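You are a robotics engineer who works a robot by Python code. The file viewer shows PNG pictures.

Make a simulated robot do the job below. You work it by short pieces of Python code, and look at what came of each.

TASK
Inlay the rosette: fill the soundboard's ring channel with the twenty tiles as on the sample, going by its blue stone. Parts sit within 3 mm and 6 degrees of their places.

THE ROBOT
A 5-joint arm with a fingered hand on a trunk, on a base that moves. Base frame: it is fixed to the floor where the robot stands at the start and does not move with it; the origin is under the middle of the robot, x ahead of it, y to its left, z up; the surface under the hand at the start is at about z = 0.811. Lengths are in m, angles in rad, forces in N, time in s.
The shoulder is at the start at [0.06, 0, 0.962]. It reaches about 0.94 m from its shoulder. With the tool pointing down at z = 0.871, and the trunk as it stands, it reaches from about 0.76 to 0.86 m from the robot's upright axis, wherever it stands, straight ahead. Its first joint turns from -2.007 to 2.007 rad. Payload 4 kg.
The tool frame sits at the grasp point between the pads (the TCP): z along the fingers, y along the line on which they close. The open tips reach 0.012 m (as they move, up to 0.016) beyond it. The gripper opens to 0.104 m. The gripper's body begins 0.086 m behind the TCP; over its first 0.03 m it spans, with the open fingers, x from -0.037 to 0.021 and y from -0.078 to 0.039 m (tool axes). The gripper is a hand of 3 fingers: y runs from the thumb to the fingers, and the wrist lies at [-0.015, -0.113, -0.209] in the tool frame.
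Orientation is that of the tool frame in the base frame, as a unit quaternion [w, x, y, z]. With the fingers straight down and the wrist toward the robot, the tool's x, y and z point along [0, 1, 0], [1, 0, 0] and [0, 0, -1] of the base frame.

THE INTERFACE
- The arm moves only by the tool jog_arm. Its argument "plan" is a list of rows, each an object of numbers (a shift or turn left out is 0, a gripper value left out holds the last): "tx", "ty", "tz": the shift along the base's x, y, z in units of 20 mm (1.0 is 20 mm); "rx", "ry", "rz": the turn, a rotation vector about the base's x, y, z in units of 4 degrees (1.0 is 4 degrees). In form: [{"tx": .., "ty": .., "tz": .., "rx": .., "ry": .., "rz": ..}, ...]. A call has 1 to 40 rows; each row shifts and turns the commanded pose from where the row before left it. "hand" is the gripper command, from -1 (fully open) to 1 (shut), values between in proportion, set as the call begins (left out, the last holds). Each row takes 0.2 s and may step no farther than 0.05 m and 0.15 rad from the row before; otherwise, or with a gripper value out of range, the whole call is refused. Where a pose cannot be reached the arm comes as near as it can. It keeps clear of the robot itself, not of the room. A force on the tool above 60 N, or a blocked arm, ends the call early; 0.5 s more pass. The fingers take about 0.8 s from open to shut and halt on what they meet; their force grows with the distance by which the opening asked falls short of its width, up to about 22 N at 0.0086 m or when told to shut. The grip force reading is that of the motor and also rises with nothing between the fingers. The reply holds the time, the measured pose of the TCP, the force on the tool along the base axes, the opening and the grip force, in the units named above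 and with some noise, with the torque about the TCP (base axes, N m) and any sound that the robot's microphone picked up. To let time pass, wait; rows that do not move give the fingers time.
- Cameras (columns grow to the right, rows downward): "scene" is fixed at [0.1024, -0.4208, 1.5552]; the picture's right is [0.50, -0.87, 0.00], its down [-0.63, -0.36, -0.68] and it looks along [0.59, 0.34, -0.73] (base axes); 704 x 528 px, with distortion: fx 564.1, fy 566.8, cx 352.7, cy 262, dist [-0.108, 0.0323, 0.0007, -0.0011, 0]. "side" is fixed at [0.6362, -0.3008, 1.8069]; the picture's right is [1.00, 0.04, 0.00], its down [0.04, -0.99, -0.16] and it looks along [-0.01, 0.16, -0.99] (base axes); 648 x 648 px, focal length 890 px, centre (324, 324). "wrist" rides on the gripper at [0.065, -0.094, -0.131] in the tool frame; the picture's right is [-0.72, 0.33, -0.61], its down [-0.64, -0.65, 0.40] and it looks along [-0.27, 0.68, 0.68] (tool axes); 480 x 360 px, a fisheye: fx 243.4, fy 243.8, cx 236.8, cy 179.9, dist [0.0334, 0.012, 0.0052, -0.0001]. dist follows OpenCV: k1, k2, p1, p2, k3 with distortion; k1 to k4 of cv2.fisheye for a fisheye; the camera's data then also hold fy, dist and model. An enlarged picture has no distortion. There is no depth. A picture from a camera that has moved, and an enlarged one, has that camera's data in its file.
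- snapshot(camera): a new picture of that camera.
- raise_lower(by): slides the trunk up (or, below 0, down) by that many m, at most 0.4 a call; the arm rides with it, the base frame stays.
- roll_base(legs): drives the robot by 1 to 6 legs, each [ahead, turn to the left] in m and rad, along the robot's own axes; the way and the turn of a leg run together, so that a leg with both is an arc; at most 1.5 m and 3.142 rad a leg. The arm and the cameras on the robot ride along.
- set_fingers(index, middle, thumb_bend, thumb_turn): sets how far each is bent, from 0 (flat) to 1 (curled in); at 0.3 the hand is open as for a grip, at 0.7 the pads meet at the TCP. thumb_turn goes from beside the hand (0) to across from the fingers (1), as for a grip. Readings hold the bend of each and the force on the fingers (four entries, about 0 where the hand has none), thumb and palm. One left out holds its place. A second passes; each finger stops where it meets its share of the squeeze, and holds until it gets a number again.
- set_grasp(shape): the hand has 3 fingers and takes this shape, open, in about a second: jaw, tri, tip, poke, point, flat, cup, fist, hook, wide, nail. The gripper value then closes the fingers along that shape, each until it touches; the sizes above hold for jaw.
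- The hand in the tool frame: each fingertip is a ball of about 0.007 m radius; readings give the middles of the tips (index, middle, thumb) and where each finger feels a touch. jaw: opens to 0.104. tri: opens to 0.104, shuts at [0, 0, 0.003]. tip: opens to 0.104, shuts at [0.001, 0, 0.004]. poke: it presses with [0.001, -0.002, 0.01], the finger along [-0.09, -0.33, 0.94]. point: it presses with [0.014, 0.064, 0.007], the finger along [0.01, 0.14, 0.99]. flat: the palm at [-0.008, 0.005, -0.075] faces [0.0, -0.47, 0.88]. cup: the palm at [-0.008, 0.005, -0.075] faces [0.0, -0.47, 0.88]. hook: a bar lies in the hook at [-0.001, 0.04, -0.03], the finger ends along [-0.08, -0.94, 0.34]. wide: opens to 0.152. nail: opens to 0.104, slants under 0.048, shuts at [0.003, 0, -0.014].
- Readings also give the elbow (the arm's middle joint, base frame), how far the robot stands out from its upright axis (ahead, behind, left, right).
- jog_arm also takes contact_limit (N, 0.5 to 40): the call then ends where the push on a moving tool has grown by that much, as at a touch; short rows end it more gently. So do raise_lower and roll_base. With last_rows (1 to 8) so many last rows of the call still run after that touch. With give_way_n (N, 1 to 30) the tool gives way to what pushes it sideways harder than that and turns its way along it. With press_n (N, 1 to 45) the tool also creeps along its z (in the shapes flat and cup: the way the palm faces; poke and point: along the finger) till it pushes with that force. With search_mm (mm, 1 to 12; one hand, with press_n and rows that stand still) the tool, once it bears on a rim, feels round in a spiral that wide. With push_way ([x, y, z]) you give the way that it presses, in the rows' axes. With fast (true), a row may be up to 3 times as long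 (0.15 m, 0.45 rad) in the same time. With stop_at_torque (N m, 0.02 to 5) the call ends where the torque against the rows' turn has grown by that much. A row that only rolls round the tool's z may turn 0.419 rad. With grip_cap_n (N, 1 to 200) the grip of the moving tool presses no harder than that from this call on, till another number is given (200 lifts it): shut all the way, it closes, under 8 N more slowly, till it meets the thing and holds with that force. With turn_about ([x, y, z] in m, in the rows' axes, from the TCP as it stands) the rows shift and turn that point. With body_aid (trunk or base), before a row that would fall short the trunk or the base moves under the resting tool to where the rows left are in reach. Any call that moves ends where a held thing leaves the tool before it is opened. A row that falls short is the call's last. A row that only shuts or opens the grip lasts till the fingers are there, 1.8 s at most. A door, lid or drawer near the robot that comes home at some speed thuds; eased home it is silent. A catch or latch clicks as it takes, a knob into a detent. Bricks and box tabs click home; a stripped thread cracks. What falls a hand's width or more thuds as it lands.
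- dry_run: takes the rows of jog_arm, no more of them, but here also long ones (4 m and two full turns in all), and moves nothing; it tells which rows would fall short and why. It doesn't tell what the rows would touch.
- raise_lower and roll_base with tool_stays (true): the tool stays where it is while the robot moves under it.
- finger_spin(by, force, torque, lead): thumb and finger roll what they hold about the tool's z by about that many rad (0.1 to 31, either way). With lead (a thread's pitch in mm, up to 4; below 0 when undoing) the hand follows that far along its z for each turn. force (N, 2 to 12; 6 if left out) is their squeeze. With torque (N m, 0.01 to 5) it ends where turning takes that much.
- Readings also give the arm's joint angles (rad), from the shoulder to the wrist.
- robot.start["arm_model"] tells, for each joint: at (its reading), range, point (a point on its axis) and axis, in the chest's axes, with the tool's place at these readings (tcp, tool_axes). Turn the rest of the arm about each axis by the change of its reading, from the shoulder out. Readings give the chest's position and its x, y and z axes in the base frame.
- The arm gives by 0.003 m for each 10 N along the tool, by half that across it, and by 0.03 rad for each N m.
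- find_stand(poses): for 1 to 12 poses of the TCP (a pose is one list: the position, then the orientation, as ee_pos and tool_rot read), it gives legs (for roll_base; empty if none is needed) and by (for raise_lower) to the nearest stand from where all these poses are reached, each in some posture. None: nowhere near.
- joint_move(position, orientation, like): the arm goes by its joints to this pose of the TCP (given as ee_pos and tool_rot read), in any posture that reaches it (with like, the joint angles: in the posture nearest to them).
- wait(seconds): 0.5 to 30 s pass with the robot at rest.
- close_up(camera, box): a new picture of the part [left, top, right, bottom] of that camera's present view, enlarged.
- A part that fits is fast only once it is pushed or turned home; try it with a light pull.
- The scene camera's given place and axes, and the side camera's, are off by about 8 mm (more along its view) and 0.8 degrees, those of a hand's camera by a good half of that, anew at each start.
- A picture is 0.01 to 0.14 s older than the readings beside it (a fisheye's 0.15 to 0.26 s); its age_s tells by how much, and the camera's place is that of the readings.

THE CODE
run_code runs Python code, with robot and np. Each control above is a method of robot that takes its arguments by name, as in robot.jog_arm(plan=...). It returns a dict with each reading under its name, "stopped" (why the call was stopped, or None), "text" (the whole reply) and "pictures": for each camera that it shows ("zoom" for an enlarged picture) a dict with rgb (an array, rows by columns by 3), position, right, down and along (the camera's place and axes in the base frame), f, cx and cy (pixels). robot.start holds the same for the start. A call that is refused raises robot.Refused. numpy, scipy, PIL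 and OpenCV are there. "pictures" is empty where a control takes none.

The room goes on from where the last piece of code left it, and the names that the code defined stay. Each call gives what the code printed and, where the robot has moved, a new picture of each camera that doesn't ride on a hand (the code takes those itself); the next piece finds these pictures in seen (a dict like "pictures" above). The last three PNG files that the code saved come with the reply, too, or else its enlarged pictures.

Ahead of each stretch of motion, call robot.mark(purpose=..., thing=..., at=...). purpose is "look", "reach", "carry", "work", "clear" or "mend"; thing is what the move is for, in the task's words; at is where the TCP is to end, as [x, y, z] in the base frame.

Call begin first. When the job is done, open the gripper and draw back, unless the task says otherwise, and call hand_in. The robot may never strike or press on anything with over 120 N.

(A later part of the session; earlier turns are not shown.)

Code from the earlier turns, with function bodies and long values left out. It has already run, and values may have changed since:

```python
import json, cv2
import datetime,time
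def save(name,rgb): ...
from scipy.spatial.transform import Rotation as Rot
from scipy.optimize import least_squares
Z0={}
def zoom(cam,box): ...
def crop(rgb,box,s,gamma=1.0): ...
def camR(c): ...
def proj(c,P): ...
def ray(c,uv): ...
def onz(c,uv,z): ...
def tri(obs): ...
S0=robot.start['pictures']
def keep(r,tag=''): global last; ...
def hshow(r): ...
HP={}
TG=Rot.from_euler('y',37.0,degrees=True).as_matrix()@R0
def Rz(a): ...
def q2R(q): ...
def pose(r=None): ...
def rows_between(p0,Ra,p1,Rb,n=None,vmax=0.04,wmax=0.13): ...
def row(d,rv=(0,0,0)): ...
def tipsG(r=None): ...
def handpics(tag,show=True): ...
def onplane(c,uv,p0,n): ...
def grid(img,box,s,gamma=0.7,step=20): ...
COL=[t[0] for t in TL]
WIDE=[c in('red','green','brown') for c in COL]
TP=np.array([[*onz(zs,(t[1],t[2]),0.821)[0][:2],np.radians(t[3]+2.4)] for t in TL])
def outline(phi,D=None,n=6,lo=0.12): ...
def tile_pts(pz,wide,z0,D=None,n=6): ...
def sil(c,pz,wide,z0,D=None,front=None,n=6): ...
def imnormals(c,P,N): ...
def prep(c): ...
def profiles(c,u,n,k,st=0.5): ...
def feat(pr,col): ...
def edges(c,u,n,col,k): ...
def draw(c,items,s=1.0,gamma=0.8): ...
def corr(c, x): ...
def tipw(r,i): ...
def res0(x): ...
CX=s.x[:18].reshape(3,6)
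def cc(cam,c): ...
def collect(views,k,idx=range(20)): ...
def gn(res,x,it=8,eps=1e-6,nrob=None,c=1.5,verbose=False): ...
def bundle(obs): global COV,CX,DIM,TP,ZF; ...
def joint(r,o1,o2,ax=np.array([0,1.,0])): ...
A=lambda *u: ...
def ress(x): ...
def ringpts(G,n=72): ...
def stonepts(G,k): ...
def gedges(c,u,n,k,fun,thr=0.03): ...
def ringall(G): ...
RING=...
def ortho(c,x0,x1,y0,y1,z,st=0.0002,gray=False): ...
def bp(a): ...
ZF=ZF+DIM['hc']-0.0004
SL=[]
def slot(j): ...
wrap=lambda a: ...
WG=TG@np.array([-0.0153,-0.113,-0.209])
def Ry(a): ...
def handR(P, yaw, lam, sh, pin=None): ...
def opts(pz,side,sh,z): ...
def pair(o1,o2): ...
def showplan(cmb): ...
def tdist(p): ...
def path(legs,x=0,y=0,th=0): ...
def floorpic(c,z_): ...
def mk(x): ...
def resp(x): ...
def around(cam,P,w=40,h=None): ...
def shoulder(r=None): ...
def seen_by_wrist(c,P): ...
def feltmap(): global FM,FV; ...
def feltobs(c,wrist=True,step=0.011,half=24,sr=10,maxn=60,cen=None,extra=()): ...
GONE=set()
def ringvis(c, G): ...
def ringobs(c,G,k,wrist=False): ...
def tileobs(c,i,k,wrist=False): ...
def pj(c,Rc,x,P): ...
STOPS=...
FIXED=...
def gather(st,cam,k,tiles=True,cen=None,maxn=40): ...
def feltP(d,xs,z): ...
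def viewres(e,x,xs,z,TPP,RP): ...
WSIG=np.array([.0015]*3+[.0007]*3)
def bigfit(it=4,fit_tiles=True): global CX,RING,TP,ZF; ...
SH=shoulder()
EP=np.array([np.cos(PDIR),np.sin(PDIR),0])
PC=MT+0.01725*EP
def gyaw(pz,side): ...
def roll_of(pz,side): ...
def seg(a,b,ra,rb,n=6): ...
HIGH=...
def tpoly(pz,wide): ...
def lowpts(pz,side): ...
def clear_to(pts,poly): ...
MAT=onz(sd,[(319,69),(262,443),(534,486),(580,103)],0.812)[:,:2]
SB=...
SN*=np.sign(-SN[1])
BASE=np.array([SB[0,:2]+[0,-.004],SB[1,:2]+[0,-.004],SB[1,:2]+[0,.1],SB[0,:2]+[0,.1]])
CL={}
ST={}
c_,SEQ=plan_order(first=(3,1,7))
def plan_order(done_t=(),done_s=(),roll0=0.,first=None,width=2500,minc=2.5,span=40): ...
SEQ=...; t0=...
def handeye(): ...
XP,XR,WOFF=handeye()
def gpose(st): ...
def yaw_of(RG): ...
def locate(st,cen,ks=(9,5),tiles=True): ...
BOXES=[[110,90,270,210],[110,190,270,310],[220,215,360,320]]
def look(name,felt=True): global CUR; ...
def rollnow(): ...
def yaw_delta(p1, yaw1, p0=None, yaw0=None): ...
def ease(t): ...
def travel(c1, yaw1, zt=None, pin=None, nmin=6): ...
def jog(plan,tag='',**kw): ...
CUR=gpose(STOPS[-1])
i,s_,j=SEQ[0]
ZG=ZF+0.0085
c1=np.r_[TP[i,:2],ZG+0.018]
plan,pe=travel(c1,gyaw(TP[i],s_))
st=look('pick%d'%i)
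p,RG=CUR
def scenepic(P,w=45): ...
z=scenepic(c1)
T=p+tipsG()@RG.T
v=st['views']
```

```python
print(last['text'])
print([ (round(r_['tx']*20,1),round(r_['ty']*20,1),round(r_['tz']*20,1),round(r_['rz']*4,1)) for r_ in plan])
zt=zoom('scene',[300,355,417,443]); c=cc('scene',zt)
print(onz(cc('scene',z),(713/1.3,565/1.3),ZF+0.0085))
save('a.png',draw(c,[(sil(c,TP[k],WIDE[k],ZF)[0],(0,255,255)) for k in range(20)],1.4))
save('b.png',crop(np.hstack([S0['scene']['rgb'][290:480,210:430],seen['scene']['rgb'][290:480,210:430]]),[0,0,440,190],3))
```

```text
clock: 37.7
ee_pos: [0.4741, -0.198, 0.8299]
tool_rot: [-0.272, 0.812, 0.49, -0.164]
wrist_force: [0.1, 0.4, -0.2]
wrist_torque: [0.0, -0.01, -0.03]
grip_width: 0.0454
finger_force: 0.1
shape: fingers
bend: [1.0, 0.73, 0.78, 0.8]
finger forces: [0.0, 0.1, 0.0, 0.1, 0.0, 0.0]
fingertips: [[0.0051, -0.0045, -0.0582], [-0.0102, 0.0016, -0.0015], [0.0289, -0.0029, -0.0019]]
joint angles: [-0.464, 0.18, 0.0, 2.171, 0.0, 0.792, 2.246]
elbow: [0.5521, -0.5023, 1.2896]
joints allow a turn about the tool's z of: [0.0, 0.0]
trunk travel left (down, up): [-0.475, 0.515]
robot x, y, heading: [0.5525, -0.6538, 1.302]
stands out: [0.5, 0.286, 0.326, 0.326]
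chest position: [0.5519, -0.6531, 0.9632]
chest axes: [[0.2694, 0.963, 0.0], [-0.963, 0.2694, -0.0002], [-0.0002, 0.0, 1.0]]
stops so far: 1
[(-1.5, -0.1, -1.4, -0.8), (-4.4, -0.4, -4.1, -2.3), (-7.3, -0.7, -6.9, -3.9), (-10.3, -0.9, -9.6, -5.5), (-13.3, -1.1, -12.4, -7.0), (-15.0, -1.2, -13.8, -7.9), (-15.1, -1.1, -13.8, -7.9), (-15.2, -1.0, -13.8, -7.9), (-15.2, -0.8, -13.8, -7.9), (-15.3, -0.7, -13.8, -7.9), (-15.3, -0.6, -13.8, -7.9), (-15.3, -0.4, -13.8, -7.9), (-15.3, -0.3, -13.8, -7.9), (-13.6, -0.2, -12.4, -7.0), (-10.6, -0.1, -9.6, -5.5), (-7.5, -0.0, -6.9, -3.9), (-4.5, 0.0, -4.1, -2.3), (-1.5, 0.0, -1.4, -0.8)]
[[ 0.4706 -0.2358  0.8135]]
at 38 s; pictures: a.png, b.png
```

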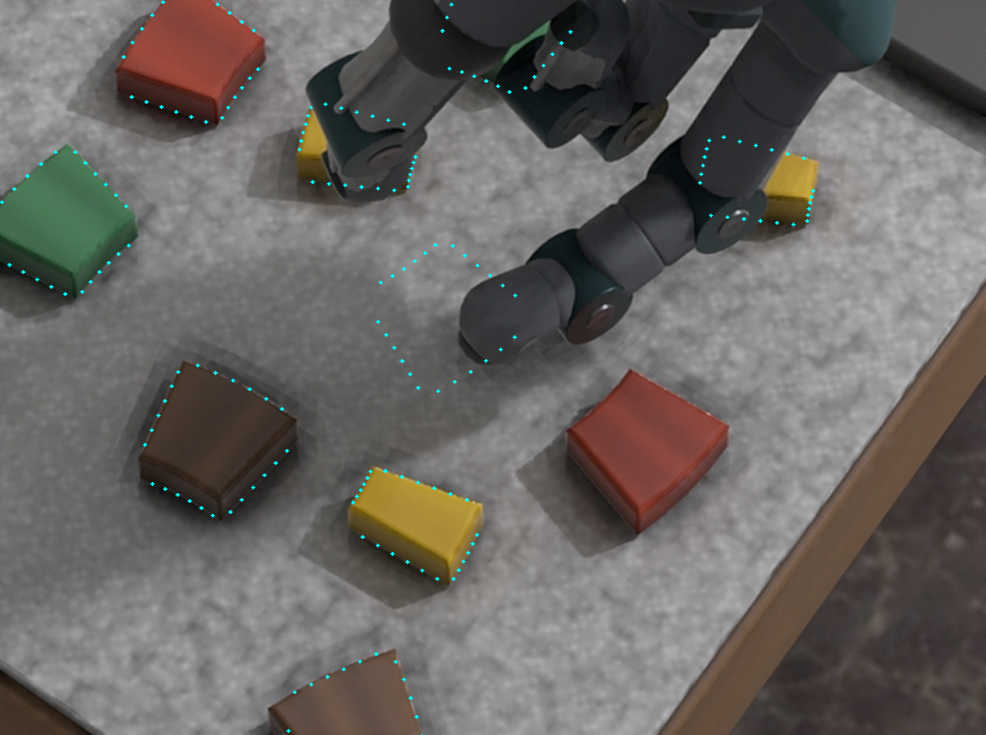

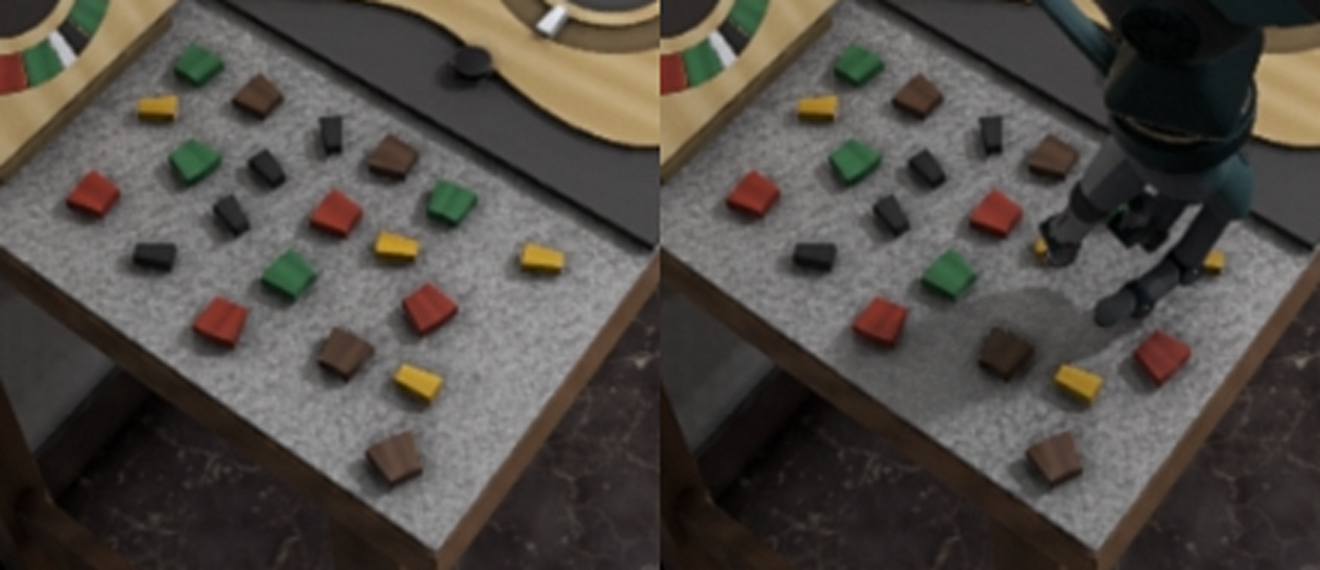

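```python
def fit_tile(cams,pz,col,wide,z0,ks=(12,7,5),masks=None):
    pz=np.array(pz,float)
    for k in ks:
        ob=[]
        for m,c in enumerate(cams):
            P,N,fr=sil(c,pz,wide,z0,n=8); u,n=imnormals(c,P,N); d,ok=edges(c,u,n,col,k)
            if masks and masks[m]: ok&=masks[m](c,P)
            ob.append((c,fr,u+d[:,None]*n,n,ok))
        def res(x): return np.concatenate([(((proj(c,sil(c,x,wide,z0,None,fr,8)[0])-E)*n).sum(1))[ok] for c,fr,E,n,ok in ob]+[(x-pz)/[.01,.01,.5]])
        pz,f,_=gn(res,pz,it=4,c=1.2)
    f=f[:-3]; return pz,int((abs(f)<1.5).sum()),len(f)
def find_tile(c,xy,col,wide,z0=None):
    z0=ZF if z0 is None else z0
    o=[fit_tile([c],[*xy,a],col,wide,z0) for a in np.radians(np.arange(0,360,30))]; return max(o,key=lambda t:t[1])
def footprints():
    for i in range(20):
        if i in GONE: continue
        for s_ in(1,-1):
            pts=lowpts(TP[i],s_); CL[i,s_]={j:clear_to(pts,tpoly(TP[j],WIDE[j])) for j in range(20) if j!=i and j not in GONE}
            Hh=(HIGH[:,:3]-PC)@Rz(gyaw(TP[i],s_)).T+[*TP[i,:2],ZF+0.008]
            ST[i,s_]=(clear_to(pts,MAT),clear_to(pts,BASE),(((Hh-SB[0])@SN-HIGH[:,3])*1000).min(),np.degrees(roll_of(TP[i],s_)[0]),roll_of(TP[i],s_)[1])
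pz,ni,nt=find_tile(c,(0.4706,-0.2358),'red',True); print(pz,np.degrees(pz[2]),ni,nt)
pz[2]=wrap(pz[2]); TP[3]=pz; footprints(); print(ST[3,1],{j:round(v,1) for j,v in CL[3,1].items() if v<10})
for st_ in STOPS+FIXED:
    for e in st_['obs']: e['tiles']=[t for t in e['tiles'] if t[0]!=3]
bigfit(it=3,fit_tiles=False); feltmap(); XP,XR,WOFF=handeye(); print(XP,WOFF,CX[2]); print(np.array([s['dx'] for s in STOPS])*1000)
c=cc('scene',zt); TP[3]=fit_tile([c],TP[3],'red',True,ZF,ks=(6,5))[0]
save('a.png',draw(c,[(sil(c,TP[k],WIDE[k],ZF)[0],(0,255,255)) for k in range(20)],1.4))
```

```text
[ 0.4705 -0.2354  4.4644] 255.79143934019456 32 32
(np.float64(55.517262166811435), np.float64(246.79902973261227), np.float64(224.9878434278679), np.float64(-122.16692214558628), np.float64(0.33511268431654695)) {}
n 3965 med 0.39 ZF 0.80494 +- [0.0008 0.     0.     0.0008] {'x': 0.72807, 'y': -0.16979, 'z': 0.81793, 'ro': 0.07195, 'ri': 0.05008, 'rh': 0.04186, 'a': 1.46526, 'hs': 0.0051, 'ps': 0.06603, 'r1': 0.05076, 'r2': 0.07124, 'pw': 0.16545, 'pn': 0.08734, 'g': 0.0, 'h': 0.0087, 'hc': 0.0002}
[ 0.0615 -0.0978 -0.1319] [-0.0002  0.0002  0.0004] [ 0.0037 -0.0013 -0.0032  0.0005  0.0045 -0.002 ]
[[ 0.7726  1.7452  0.9689 -0.8266 -0.3868 -0.1084]
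 [-1.1925  0.2077 -1.2994 -0.0644  0.1042  0.0937]
 [-1.5763 -0.405   1.6337  0.3733  0.2075 -0.6801]
 [ 1.7666 -1.0742  3.0313 -0.0752 -0.6069  0.7783]
 [ 0.4909 -0.1677 -4.6518  1.1234  1.0209 -0.1044]]
at 38 s; pictures: a.png
```

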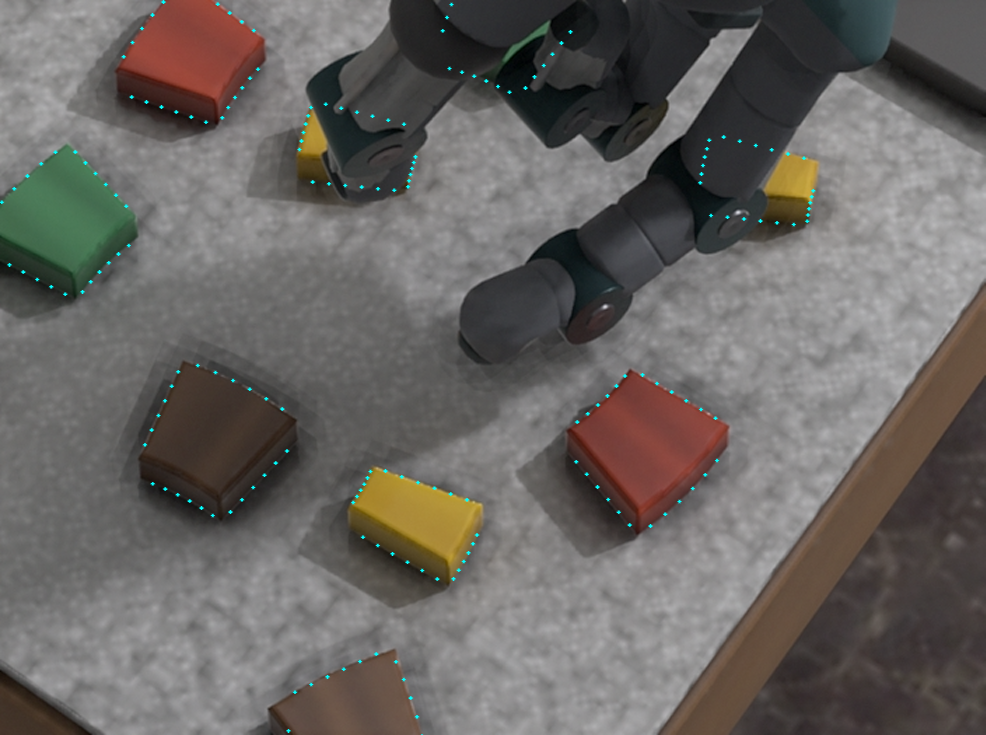

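```python
CUR=gpose(STOPS[-1])
i,s_,j=SEQ[0]; ZG=ZF+0.0085
c1=np.r_[TP[i,:2],ZG+0.012]-0.0013*(Rz(gyaw(TP[i],s_))@EP); plan,pe=travel(c1,gyaw(TP[i],s_),zt=ZG+0.019,nmin=5); print(len(plan),robot.dry_run(plan=plan)['text'])
robot.mark(purpose='reach',thing='red tile',at=pe.round(4).tolist())
jog(plan,'hover'); st=look('pick%d'%i)
p,RG=CUR; print('pinch error',(p+RG@PC-c1)*1000,np.degrees(wrap(yaw_of(RG)-gyaw(TP[i],s_))))
z=scenepic(c1); T=p+tipsG()@RG.T; c=cc('scene',z)
save('a.png',draw(c,[(T,(0,255,255))]+[(sil(c,TP[k],WIDE[k],ZF)[0],(0,255,255)) for k in range(20)],1.3,0.7))
```

```text
5 every row is in reach
fingertips at the last pose, as now bent (base frame): [[0.497, -0.248, 0.874], [0.464, -0.253, 0.825], [0.475, -0.215, 0.828]]
hover t 39.2 F [0.1, -0.3, 0.1] ff [0.0, 0.0, 0.1, 0.0, 0.0, 0.0] roll 2.138 
pick3 fit (208, 0.39) dx [-0.7  0.6  0.2  1.4  1.1  1.2] reading-located [0.6 0.2 0.7] tilt [ 0.08 -0.15]
pinch error [-0.6965  1.512  -0.6803] -0.2693134924107935
at 39 s; pictures: scene, side, a.png
```

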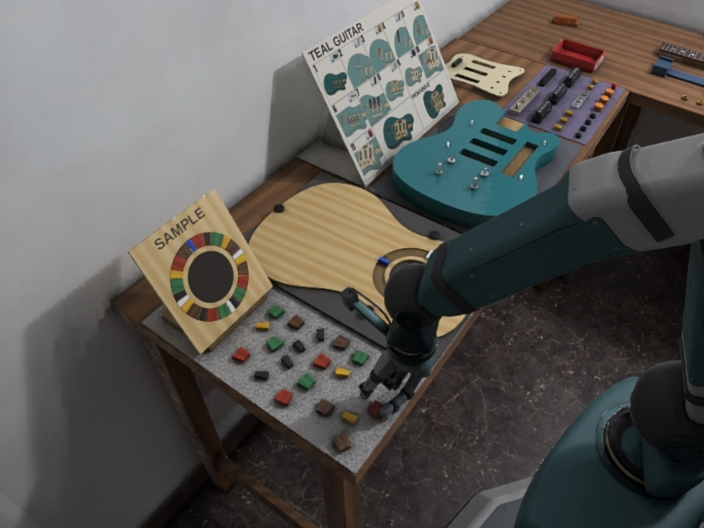

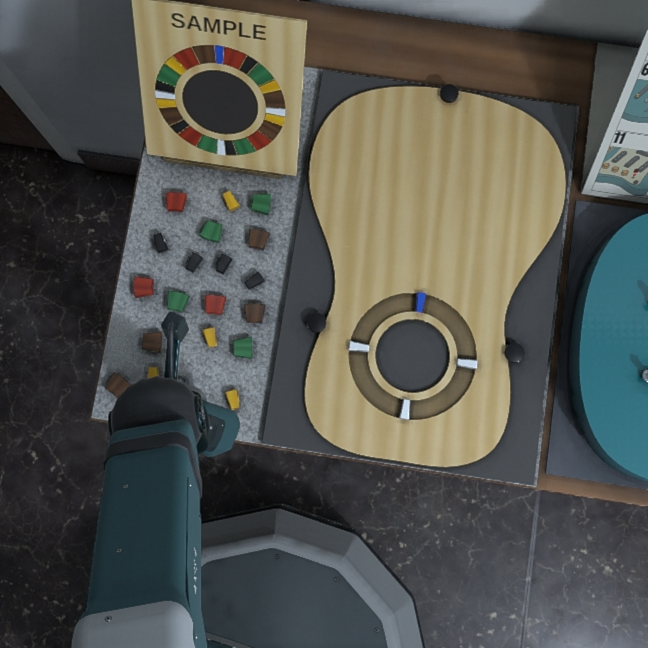

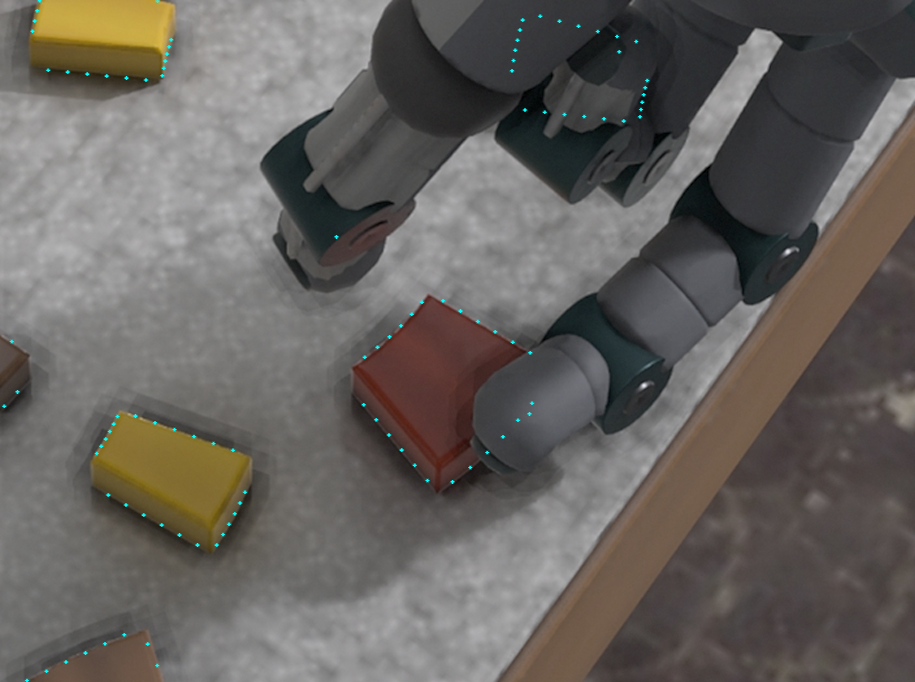

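```python
time.sleep(0.5); st=look('pick%d'%i); STOPS.pop(-2)
p,RG=CUR; print('pinch error',(p+RG@PC-c1)*1000,np.degrees(wrap(yaw_of(RG)-gyaw(TP[i],s_))))
print([(len(e['tiles']),e['felt'] and len(e['felt'][0])) for e in st['obs']], st['views'][0]['position'])
```

```text
pick3 fit (208, 0.4) dx [-0.7  0.7  0.2  1.4  1.1  1.2] reading-located [0.6 0.2 0.7] tilt [ 0.08 -0.15]
pinch error [-0.6957  1.5126 -0.6812] -0.26868160616365705
[(3, 28), (3, 16), (0, None)] [ 0.4936 -0.1811  0.9872]
at 39 s; pictures: 123_zoom.png, 124_zoom.png, 125_zoom.png
```

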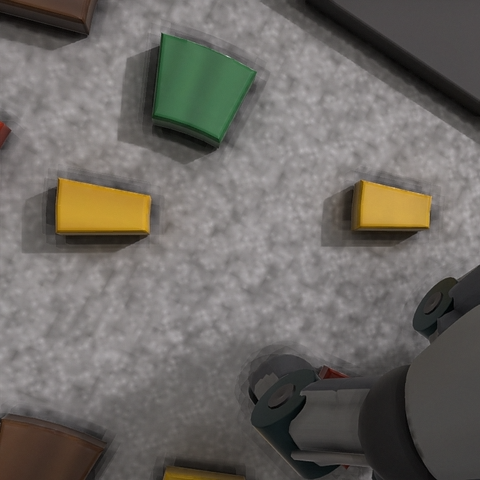

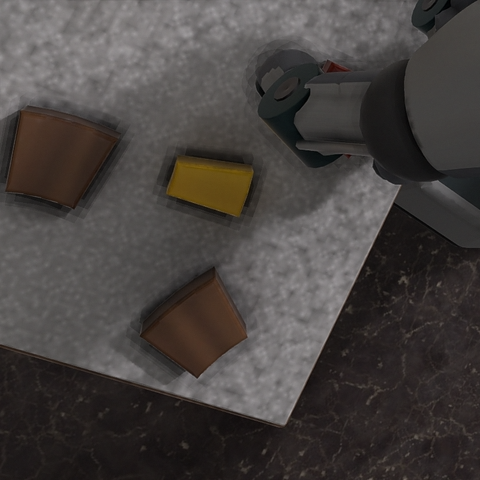

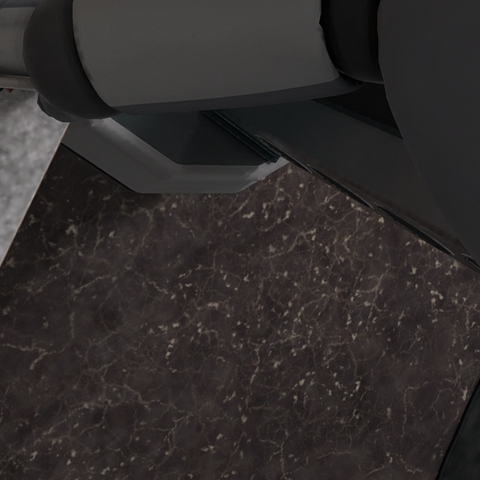

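```python
p,RG=CUR; err=c1-(p+RG@PC); dyaw=wrap(gyaw(TP[i],s_)-yaw_of(RG))
plan=[row([err[0],err[1],-0.003],(0,0,dyaw))]+[row([0,0,-0.003])]*2+[row([0,0,-0.0012])]*6
robot.mark(purpose='reach',thing='red tile',at=(p+[err[0],err[1],-0.013]).round(4).tolist())
r=jog(plan,'touch',contact_limit=2.0); st=look('touch')
p,RG=CUR; T=p+tipsG()@RG.T; print('tips above felt',(T[:,2]-ZF)*1000,'xy err',(p+RG@PC-c1)[:2]*1000); print(tipsG()*1000)
z=scenepic(c1-[0,0,.012],30); c=cc('scene',z)
save('a.png',draw(c,[(T,(0,255,255))]+[(sil(c,TP[k],WIDE[k],ZF)[0],(0,255,255)) for k in range(20)],1.3,0.7))
```

```text
touch t 40.9 F [-0.7, -2.7, 4.2] ff [0.0, 4.5, 0.0, 0.0, 0.0, 0.0] roll 2.14 ['touch: [-, [-0.0127, 0.0228, -0.0001], -]', "stopped in row 6: the force on the tool changed by as much as was asked; the commanded pose now lies on the row's line, as far along as the tool got"]
touch fit (204, 0.5) dx [-2.7 -0.5 -0.1  0.   0.3  1.1] reading-located [-0.1 -0.1  0.3] tilt [-0.03 -0.14]
tips above felt [59.3443  9.6345 13.4877] xy err [-0.4117 -0.696 ]
[[ 31.4318   5.1     49.1888]
 [  2.6389 -12.      -0.486 ]
 [ -1.1726  28.9      3.2627]]
at 41 s; pictures: scene, side, a.png
```

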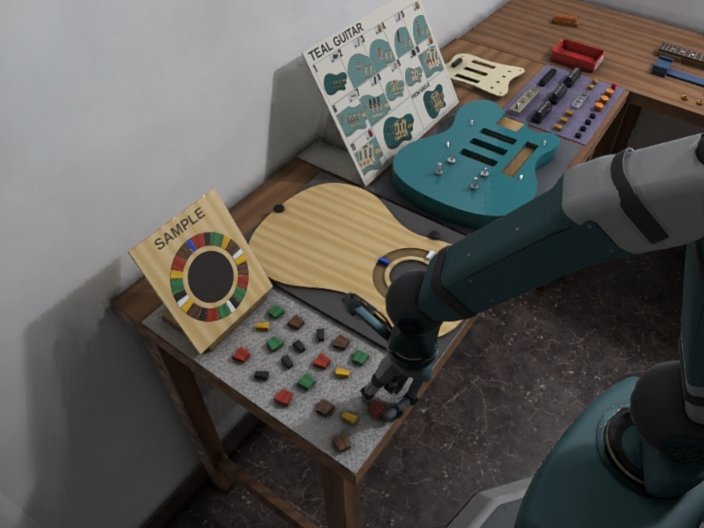

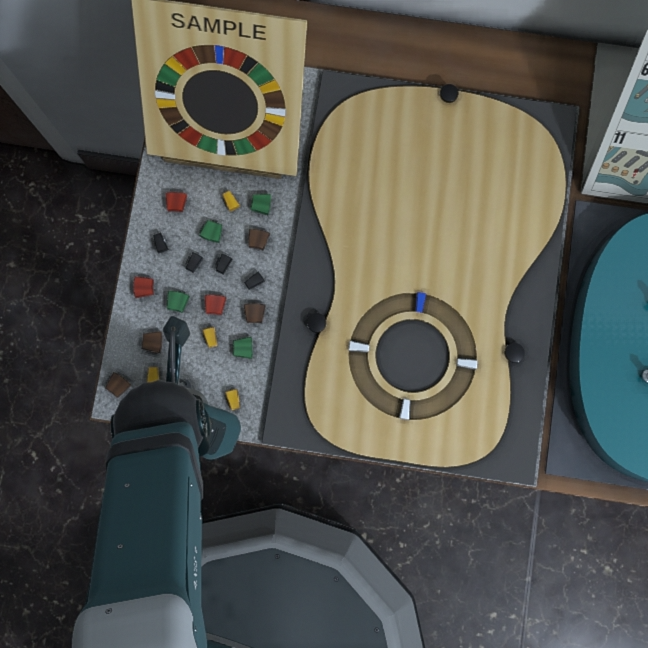

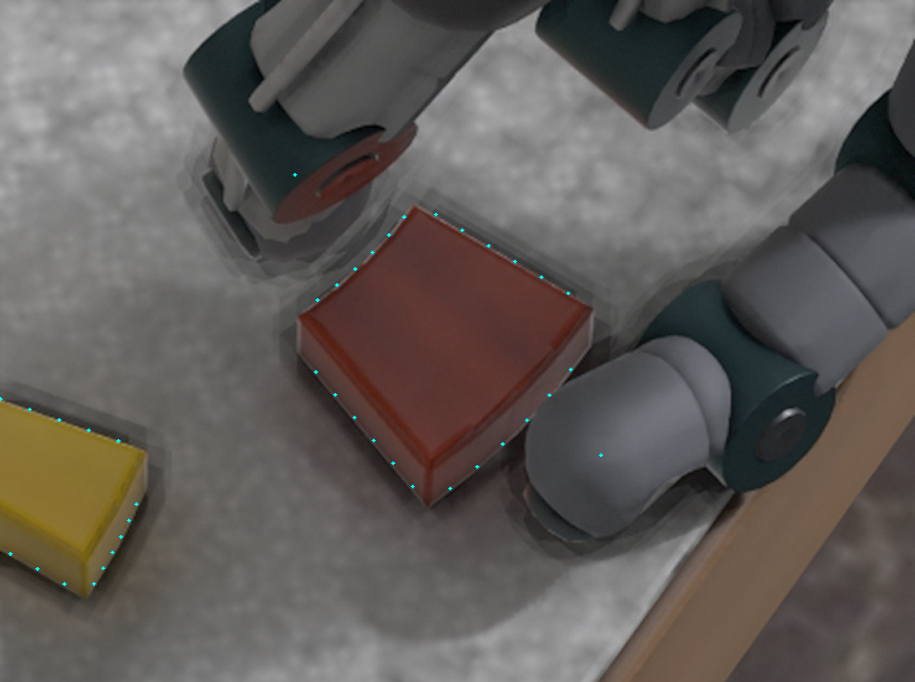

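```python
def toG(c,p,RG):
    d=dict(c); d['position']=RG.T@(c['position']-p)
    for k in('right','down','along'): d[k]=RG.T@c[k]
    return d
pS,RGS=gpose(STOPS[1]); p1_,RG1=gpose(STOPS[4])
g8=toG(cc('scene',HP['sf8']['scene2']),pS,RGS); gh_=toG(cc('scene',zt),p1_,RG1)
print('check tips',proj(g8,tipsG(HP['sf8']['r']))*1.5,proj(gh_,tipsG(STOPS[4]['r']))*1.4)
print('mid DIP -s face',tri([(g8,A(668,660)/1.5),(gh_,A(597,316)/1.4)]))
print('mid PIP -s face',tri([(g8,A(802,482)/1.5),(gh_,A(736,222)/1.4)]))
def wG(v): 
    c=corr(v,CX[2]+STOPS[1]['dx']); return toG(c,pS,RGS)
for name,uS,uW in[('sf2',A(604,579)/1.5,A(574,457)/2.5),('sf1',A(570,562)/1.5,A(507,462)/2.5)]:
    gs=toG(cc('scene',HP[name]['scene2']),pS,RGS); gw=wG(HP[name]['wrist2']); tp=tipsG(HP[name]['r'])[0]
    def res(x):
        d=x[:3]-tp; a=np.array([-d[1]/d[0],1,0]); a/=np.linalg.norm(a)
        return np.r_[proj(gs,x[:3]-a*x[3])[0]-uS,proj(gw,x[:3]+a*x[3])[0]-uW]
    x=least_squares(res,[.016,.006,.003,.009],x_scale=.01).x; print(name,'tip',tp*1000,'DIP',x*1000,'L3',np.linalg.norm(x[:3]-tp)*1000, proj(gs,tp)*1.5,proj(gw,tp)*2.5)
print('knob',tri([(cc('side',S0['side']),(315.5,322)),(cc('scene',Z0['ring_scene']),(121/1.6,742/1.6))]))
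print('knob2',tri([(cc('side',S0['side']),(514.5,350.5)),(cc('scene',Z0['ring_scene']),(764/1.6,25/1.6))]))
```

```text
check tips [[413.5667 409.89  ]
 [539.5846 697.3699]
 [119.047  502.5504]] [[597.8851  18.7569]
 [506.4044 310.3691]
 [373.4325 152.0995]]
mid DIP -s face (array([ 0.0151, -0.02  ,  0.0003]), [np.float64(5.9628561047200525e-05), np.float64(5.962856104715999e-05)])
mid PIP -s face (array([ 0.0442, -0.0206,  0.0067]), [np.float64(0.0003719889385190406), np.float64(0.00037198893851900445)])
sf2 tip [ 0.5799  5.1    -0.0613] DIP [13.7835  4.9796  7.7943  8.8718] L3 15.364271701365887 [[491.0842 664.259 ]] [[525.2125 625.1641]]
sf1 tip [5.9674 6.7    3.2665] DIP [23.1694  8.2984 -0.6744  6.1494] L3 17.719851735978303 [[446.8241 614.0743]] [[455.678  700.1948]]
knob (array([ 0.6176, -0.1383,  0.8244]), [np.float64(0.0004141765403482456), np.float64(0.00041417654034813737)])
knob2 (array([ 0.8418, -0.1606,  0.8219]), [np.float64(0.0012851752748576806), np.float64(0.0012851752748576873)])
at 41 s; pictures: none, as the robot has not moved
```

```python
MT=np.array([-0.0006,0.0045,0.0055]); PDIR=np.radians(97); EP=np.array([np.cos(PDIR),np.sin(PDIR),0]); PC=MT+0.01725*EP
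LOW=seg([-.0005,.0035],[.015,.0045],.0075,.0085)+seg([.015,.0045],[.037,.0065],.0085,.006)+[(np.array([.0365,.012]),.005),(np.array([.035,-.006]),.0065),(np.array([.035,-.0135]),.0065),(np.array([-.0052,.0425]),.0085)]
LOWP=np.array([l[0] for l in LOW]); LOWR=np.array([l[1] for l in LOW])
HIGH=np.array([[.037,.007,.013,.010],[.035,-.010,.0125,.011],[.058,.012,.045,.013],[.058,-.016,.045,.013],[.06,0,.07,.02],[-.007,.036,.029,.011],[.004,.023,.057,.012],[.004,.065,.161,.03],[.0355,-.015,.13,.05],[.0355,-.015,.235,.055]])
footprints()
for i in range(20):
    for s_ in(1,-1): print(i,COL[i],s_,np.round(ST[i,s_],2),{j:round(float(v),1) for j,v in CL[i,s_].items() if v<3})
KN=np.array([[0.6176,-0.1383],[0.8418,-0.1606]])
for j in range(20):
    pts=lowpts(slot(j),1); print(j,SL[j][0],[round(np.degrees(roll_of(slot(j),s_)[0])) for s_ in(1,-1)],'knob',round(1000*(np.linalg.norm(pts[:,None]-KN,axis=2).min(1)-LOWR-0.0105).min(),1))
```

```text
0 red 1 [130.77   4.54   5.76  69.17   0.65] {}
0 red -1 [  95.91   17.39   29.56 -106.19    0.56] {5: -7.4}
1 red 1 [131.54 139.78 126.97 155.37   0.49] {6: 1.8}
1 red -1 [121.35 105.59  84.13 -14.06   0.54] {16: -2.8}
2 red 1 [ 66.51 116.88 101.17  70.82   0.53] {6: -0.8, 13: -2.6, 17: -7.9}
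2 red -1 [  31.56  130.37  125.49 -102.84    0.43] {7: -7.8, 9: -5.2, 13: 0.9}
3 red 1 [  56.15  247.8   224.8  -124.8     0.32] {}
3 red -1 [ 85.95 226.94 194.65  52.42   0.43] {14: -9.9}
4 green 1 [ -3.26 -10.4  -13.59  -9.2    0.63] {12: -1.9}
4 green -1 [ 12.51  24.67  28.1  162.21   0.57] {5: -3.8, 8: 0.7, 12: -1.2}
5 green 1 [  53.55   46.22   53.43 -117.64    0.51] {18: -5.0}
5 green -1 [83.07 25.15 23.1  59.25  0.62] {0: -2.1}
6 green 1 [110.86 114.75  99.36  58.33   0.54] {1: -8.9}
6 green -1 [  78.04  133.37  127.76 -118.23    0.44] {13: -0.7}
7 green 1 [ -3.16 157.55 128.32  -1.72   0.46] {9: -13.2, 13: 1.5}
7 green -1 [  7.34 191.82 171.01 167.2    0.4 ] {}
8 brown 1 [30.87 29.4  26.73 70.22  0.6 ] {12: -6.8}
8 brown -1 [  -3.37   46.89   54.24 -104.48    0.51] {4: 2.3}
9 brown 1 [ 18.74 122.01 105.49  79.09   0.51] {2: -8.5, 7: -0.7, 18: 0.8, 19: 1.1}
9 brown -1 [-15.87 133.24 127.98 -92.68   0.43] {7: 2.9, 19: 0.8}
10 brown 1 [ 96.87 167.73 138.22 -18.46   0.47] {6: -5.2}
10 brown -1 [110.09 202.51 179.79 148.95   0.43] {11: -1.8}
11 brown 1 [112.06 241.29 204.65 -67.63   0.39] {14: -10.3}
11 brown -1 [144.97 249.32 225.5   99.45   0.44] {}
12 yellow 1 [ 21.46  10.49  18.42 -66.38   0.58] {4: -15.9}
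12 yellow -1 [ 57.09  13.71  16.81 104.45   0.63] {0: 1.3}
13 yellow 1 [ 58.46 169.01 145.37  87.06   0.48] {2: 2.6, 6: -4.0}
13 yellow -1 [ 22.68 170.33 159.73 -82.7    0.41] {2: -1.1, 7: -15.0}
14 yellow 1 [  85.7   222.89  204.32 -108.96    0.36] {3: -13.6, 10: -0.7}
14 yellow -1 [120.22 212.18 182.25  65.     0.46] {}
15 yellow 1 [ 21.9  233.81 200.42  88.3    0.41] {3: 2.9}
15 yellow -1 [-13.83 235.58 215.15 -79.     0.34] {}
16 black 1 [ 96.33  71.03  75.37 -83.97   0.53] {17: -10.3}
16 black -1 [132.3   74.48  63.71  87.97   0.6 ] {}
17 black 1 [94.69 60.84 53.26 47.39  0.58] {}
17 black -1 [  72.6    86.98   87.48 -131.85    0.48] {2: -7.1, 5: 2.2}
18 black 1 [61.57 58.38 51.21 53.62  0.58] {5: -11.2}
18 black -1 [  37.1    83.06   84.31 -124.23    0.47] {9: 1.9, 19: -4.3}
19 black 1 [14.84 68.27 54.76 28.18  0.56] {8: -11.5}
19 black -1 [  11.74  103.22   98.84 -155.48    0.45] {9: -15.2}
0 red [80, -92] knob 85.2
1 black [68, -107] knob 69.5
2 green [55, -123] knob 48.0
3 yellow [42, -138] knob 28.6
4 brown [29, -154] knob 17.2
5 yellow [9, -179] knob -8.0
6 brown [-5, 164] knob 14.8
7 red [-24, 143] knob 42.0
8 green [-45, 121] knob 71.2
9 black [-62, 104] knob 93.6
10 green [-91, 79] knob 100.1
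11 red [-117, 59] knob 86.3
12 black [-137, 43] knob 70.8
13 brown [-156, 28] knob 49.3
14 yellow [-175, 13] knob 29.8
15 black [165, -4] knob 17.5
16 green [149, -19] knob -6.1
17 yellow [134, -33] knob 8.4
18 red [120, -48] knob 29.1
19 brown [103, -66] knob 58.1
at 41 s; pictures: none, as the robot has not moved
```

```python
def plan_order(done_t=(),done_s=(),roll0=0.,first=None,width=2500,minc=2.5,span=40):
    left=[i for i in range(20) if i not in done_t]
    okp={(i,s_):min(ST[i,s_][:3])>4 and abs(ST[i,s_][3])<170 for i in left for s_ in(1,-1)}
    blk={k:sum(1<<j for j,v in CL[k].items() if v<minc) for k in okp}
    rs={(j,s_):np.degrees(roll_of(slot(j),s_)[0]) for j in range(20) for s_ in(1,-1)}
    cwb={j:sum(1<<k for k in range(20) if 0<(SL[k][1]-SL[j][1])%360<span) for j in range(20)}
    bycol={c:[j for j in range(20) if SL[j][0]==c] for c in set(COL)}
    beam={(sum(1<<i for i in done_t),sum(1<<j for j in done_s),roll0):(0,[])}
    for step in range(len(left)):
        nb={}
        for (mt,ms,ro),(c,seq) in beam.items():
            for i in left:
                if mt>>i&1: continue
                for s_ in(1,-1):
                    if not okp[i,s_] or blk[i,s_]&~mt: continue
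                    if step==0 and first and (i,s_)!=first[:2]: continue
                    for j in bycol[COL[i]]:
                        if ms>>j&1 or abs(rs[j,s_])>167: continue
                        if step==0 and first and j!=first[2]: continue
                        if s_<0 and cwb[j]&ms: continue
                        m2=ms|1<<j; t2=mt|1<<i
                        if not(m2>>14&1) and cwb[14]&m2: continue
                        if sum(not(t2>>k&1) for k in(4,7))>sum(not(m2>>k&1) and not(cwb[k]&m2) for k in bycol['green']): continue
                        two=(j%5==0 or ms>>(j-1)&1) and (j%5==4 or ms>>(j+1)&1)
                        cc_=c+max(abs(ST[i,s_][3]-ro),50)+max(abs(rs[j,s_]-ST[i,s_][3]),50)+25*(s_<0)+40*two+80*(j==16 and s_>0)
                        key=(t2,m2,rs[j,s_])
                        if key not in nb or nb[key][0]>cc_: nb[key]=(cc_,seq+[(i,s_,j)])
        def score(kv):
            (mt,ms,ro),(c,seq)=kv; return c+110*sum(not(mt>>i&1) for i in(4,12,7,6,11,14,10,1,5,16))+60*sum(not(ms>>j&1) for j in(14,15,10,11,12,13,16))
        beam=dict(sorted(nb.items(),key=score)[:width])
        if not beam: print('dead at',step); return None
    return min(beam.values())
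def showseq(q):
    for i,s_,j in q: print(i,COL[i],s_,'->',j,round(ST[i,s_][3]),round(np.degrees(roll_of(slot(j),s_)[0])))
o=plan_order(first=(3,1,7),roll0=-122); print(o[0]); SEQ=o[1]; showseq(SEQ)
i,s_,j=SEQ[0]
TOPEN=0.652; IDX=0.755
c1=np.r_[TP[i,:2],ZG+0.013]-0.0013*(Rz(gyaw(TP[i],s_))@EP); plan,pe=travel(c1,gyaw(TP[i],s_),zt=ZG+0.019,nmin=9)
robot.mark(purpose='mend',thing='red tile (change to the index pinch)',at=pe.round(4).tolist())
r=keep(robot.set_fingers(index=IDX,middle=1.0,thumb_bend=0.7,thumb_turn=TOPEN),'swap'); hshow(r)
r=jog(plan,'hover'); print(r['bend'],tipsG()*1000); st=look('pick%d'%i)
p,RG=CUR; print('pinch error',(p+RG@PC-c1)*1000,np.degrees(wrap(yaw_of(RG)-gyaw(TP[i],s_))))
z=scenepic(c1); T=p+tipsG()@RG.T; c=cc('scene',z)
save('a.png',draw(c,[(T,(0,255,255))]+[(sil(c,TP[k],WIDE[k],ZF)[0],(0,255,255)) for k in range(20)],1.3,0.7)); save('b.png',crop(robot.snapshot(camera='wrist')['pictures']['wrist']['rgb'],[0,0,480,360],2,0.8))
```

```text
3069.8730650624125
3 red 1 -> 7 -125 -24
0 red 1 -> 0 69 80
7 green -1 -> 8 167 121
16 black -1 -> 9 88 104
5 green -1 -> 10 59 79
12 yellow -1 -> 14 104 13
1 red -1 -> 11 -14 59
6 green 1 -> 2 58 55
10 brown 1 -> 4 -18 29
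8 brown 1 -> 19 70 103
18 black 1 -> 15 54 165
4 green -1 -> 16 162 -19
19 black 1 -> 12 28 -137
14 yellow 1 -> 5 -109 9
17 black 1 -> 1 47 68
13 yellow 1 -> 17 87 134
15 yellow 1 -> 3 88 42
2 red 1 -> 18 71 120
9 brown 1 -> 6 79 -5
11 brown 1 -> 13 -68 -156
stopped None bend [0.92, 0.86, 0.77, 0.7] w 0.0369 F [0.1, 0.0, 0.0, 0.0, 0.1, 0.0]
[[ 0.0065 -0.0113 -0.0442]
 [-0.0097 -0.0224 -0.0271]
 [ 0.041  -0.0035 -0.0066]]
hover t 44.5 F [-0.1, 0.0, -1.0] ff [0.0, 0.0, 0.0, 0.0, 0.1, 0.1] roll 2.178 
[0.8, 0.99, 0.75, 0.75] [[ -0.8214   5.6     17.0219]
 [ 27.6736 -10.3     50.0173]
 [  0.4568  41.5      7.419 ]]
pick3 fit (139, 0.38) dx [-0.4 -0.  -0.1  0.9  0.8  1.3] reading-located [ 0.3  1.7 -1. ] tilt [0.   0.01]
pinch error [-0.6592 -0.5457 -0.2264] 0.21877625838465573
at 45 s; pictures: scene, side, a.png, b.png
```

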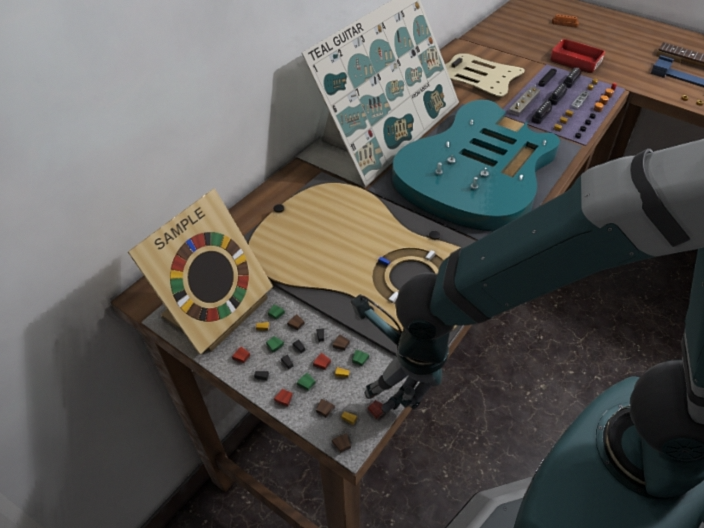

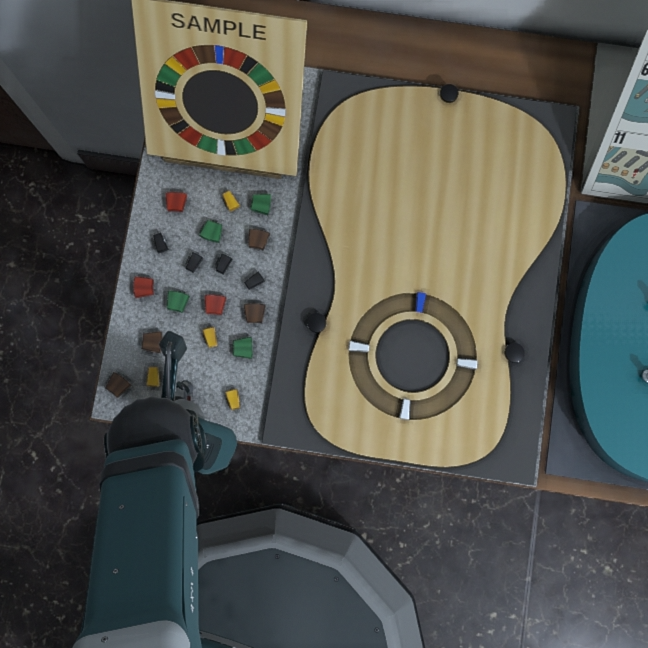

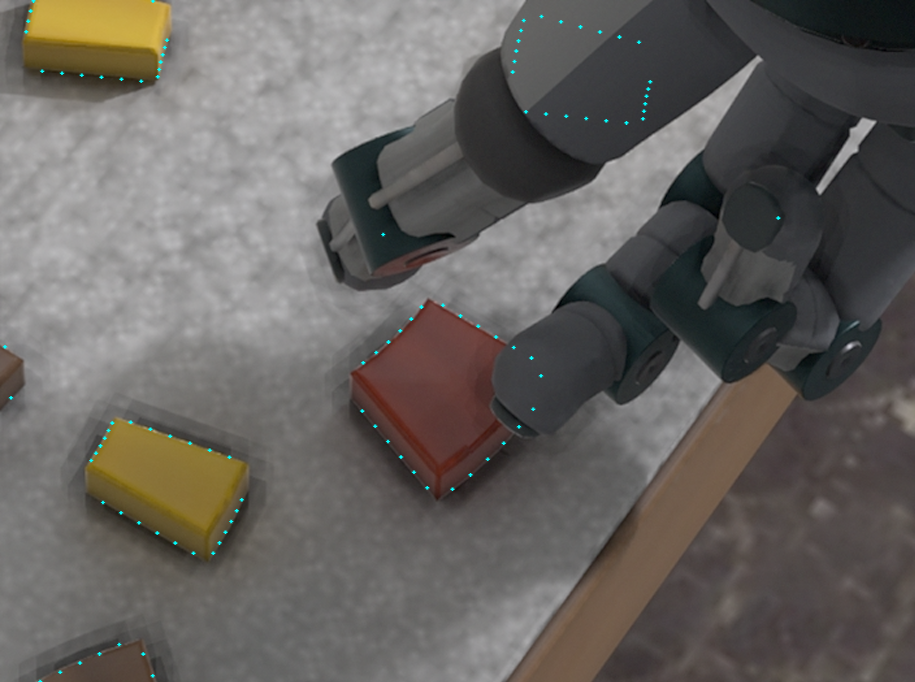

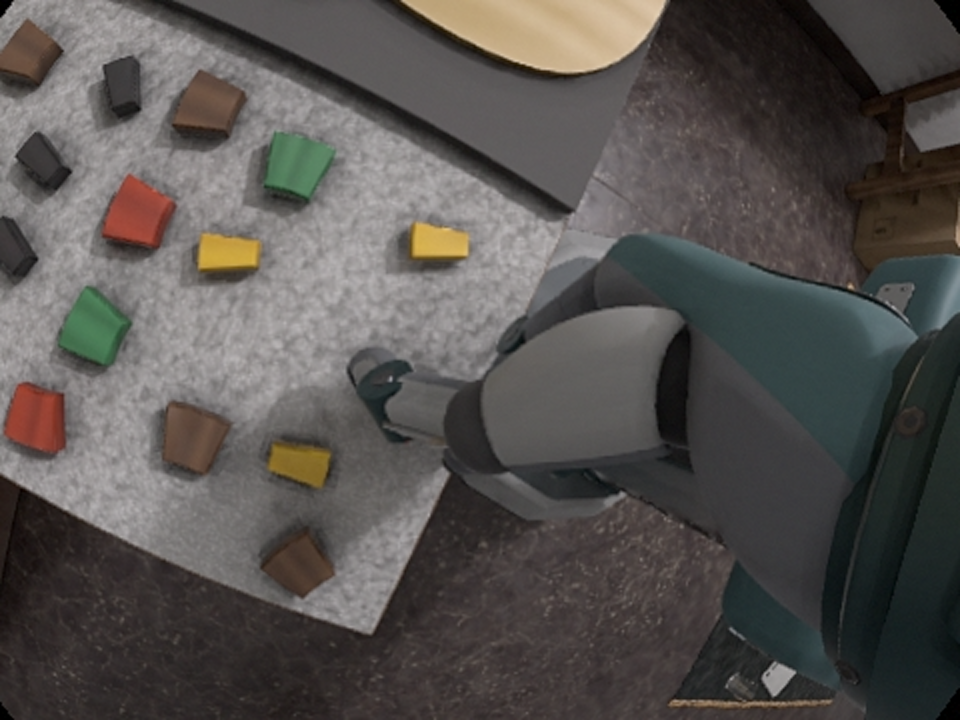

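```python
robot.mark(purpose='reach',thing='red tile',at=pe.round(4).tolist())
r=keep(robot.wait(seconds=1.0),'wait'); hshow(r); print(tipsG()*1000)
w=robot.snapshot(camera='wrist')['pictures']['wrist']
HANDPOLY=np.array([(171,186),(175,174),(188,171),(207,180),(238,185),(246,176),(248,160),(262,150),(292,129),(304,114),(326,113),(370,128),(420,140),(460,160),(480,150),(480,360),(412,360),(408,330),(370,305),(342,265),(330,236),(300,242),(270,241),(244,244),(226,240),(218,226),(193,224),(180,204)],np.float32)
_m=np.zeros((360,480),np.uint8); cv2.fillPoly(_m,[HANDPOLY.astype(np.int32)],1); HMASK=cv2.dilate(_m,np.ones((5,5),np.uint8))
im=crop(w['rgb'],[0,0,480,360],2,0.8).copy(); cv2.polylines(im,[(HANDPOLY*2).astype(np.int32)],True,(0,255,255)); save('b.png',im)
z=scenepic(c1,30); T=p+tipsG()@RG.T; c=cc('scene',z)
save('a.png',draw(c,[(T,(0,255,255))],1.3,0.7))
```

```text
stopped None bend [0.75, 1.0, 0.75, 0.75] w 0.0232 F [0.1, 0.0, 0.0, 0.0, 0.1, 0.0]
[[ 0.0043 -0.0042 -0.0028]
 [-0.0105 -0.0068 -0.0566]
 [ 0.0432 -0.0078 -0.0037]]
[[ -1.6692   4.3      4.7638]
 [ 28.632  -10.5     49.2951]
 [ -4.0026  43.2      7.6491]]
at 46 s; pictures: scene, side, b.png, a.png
```

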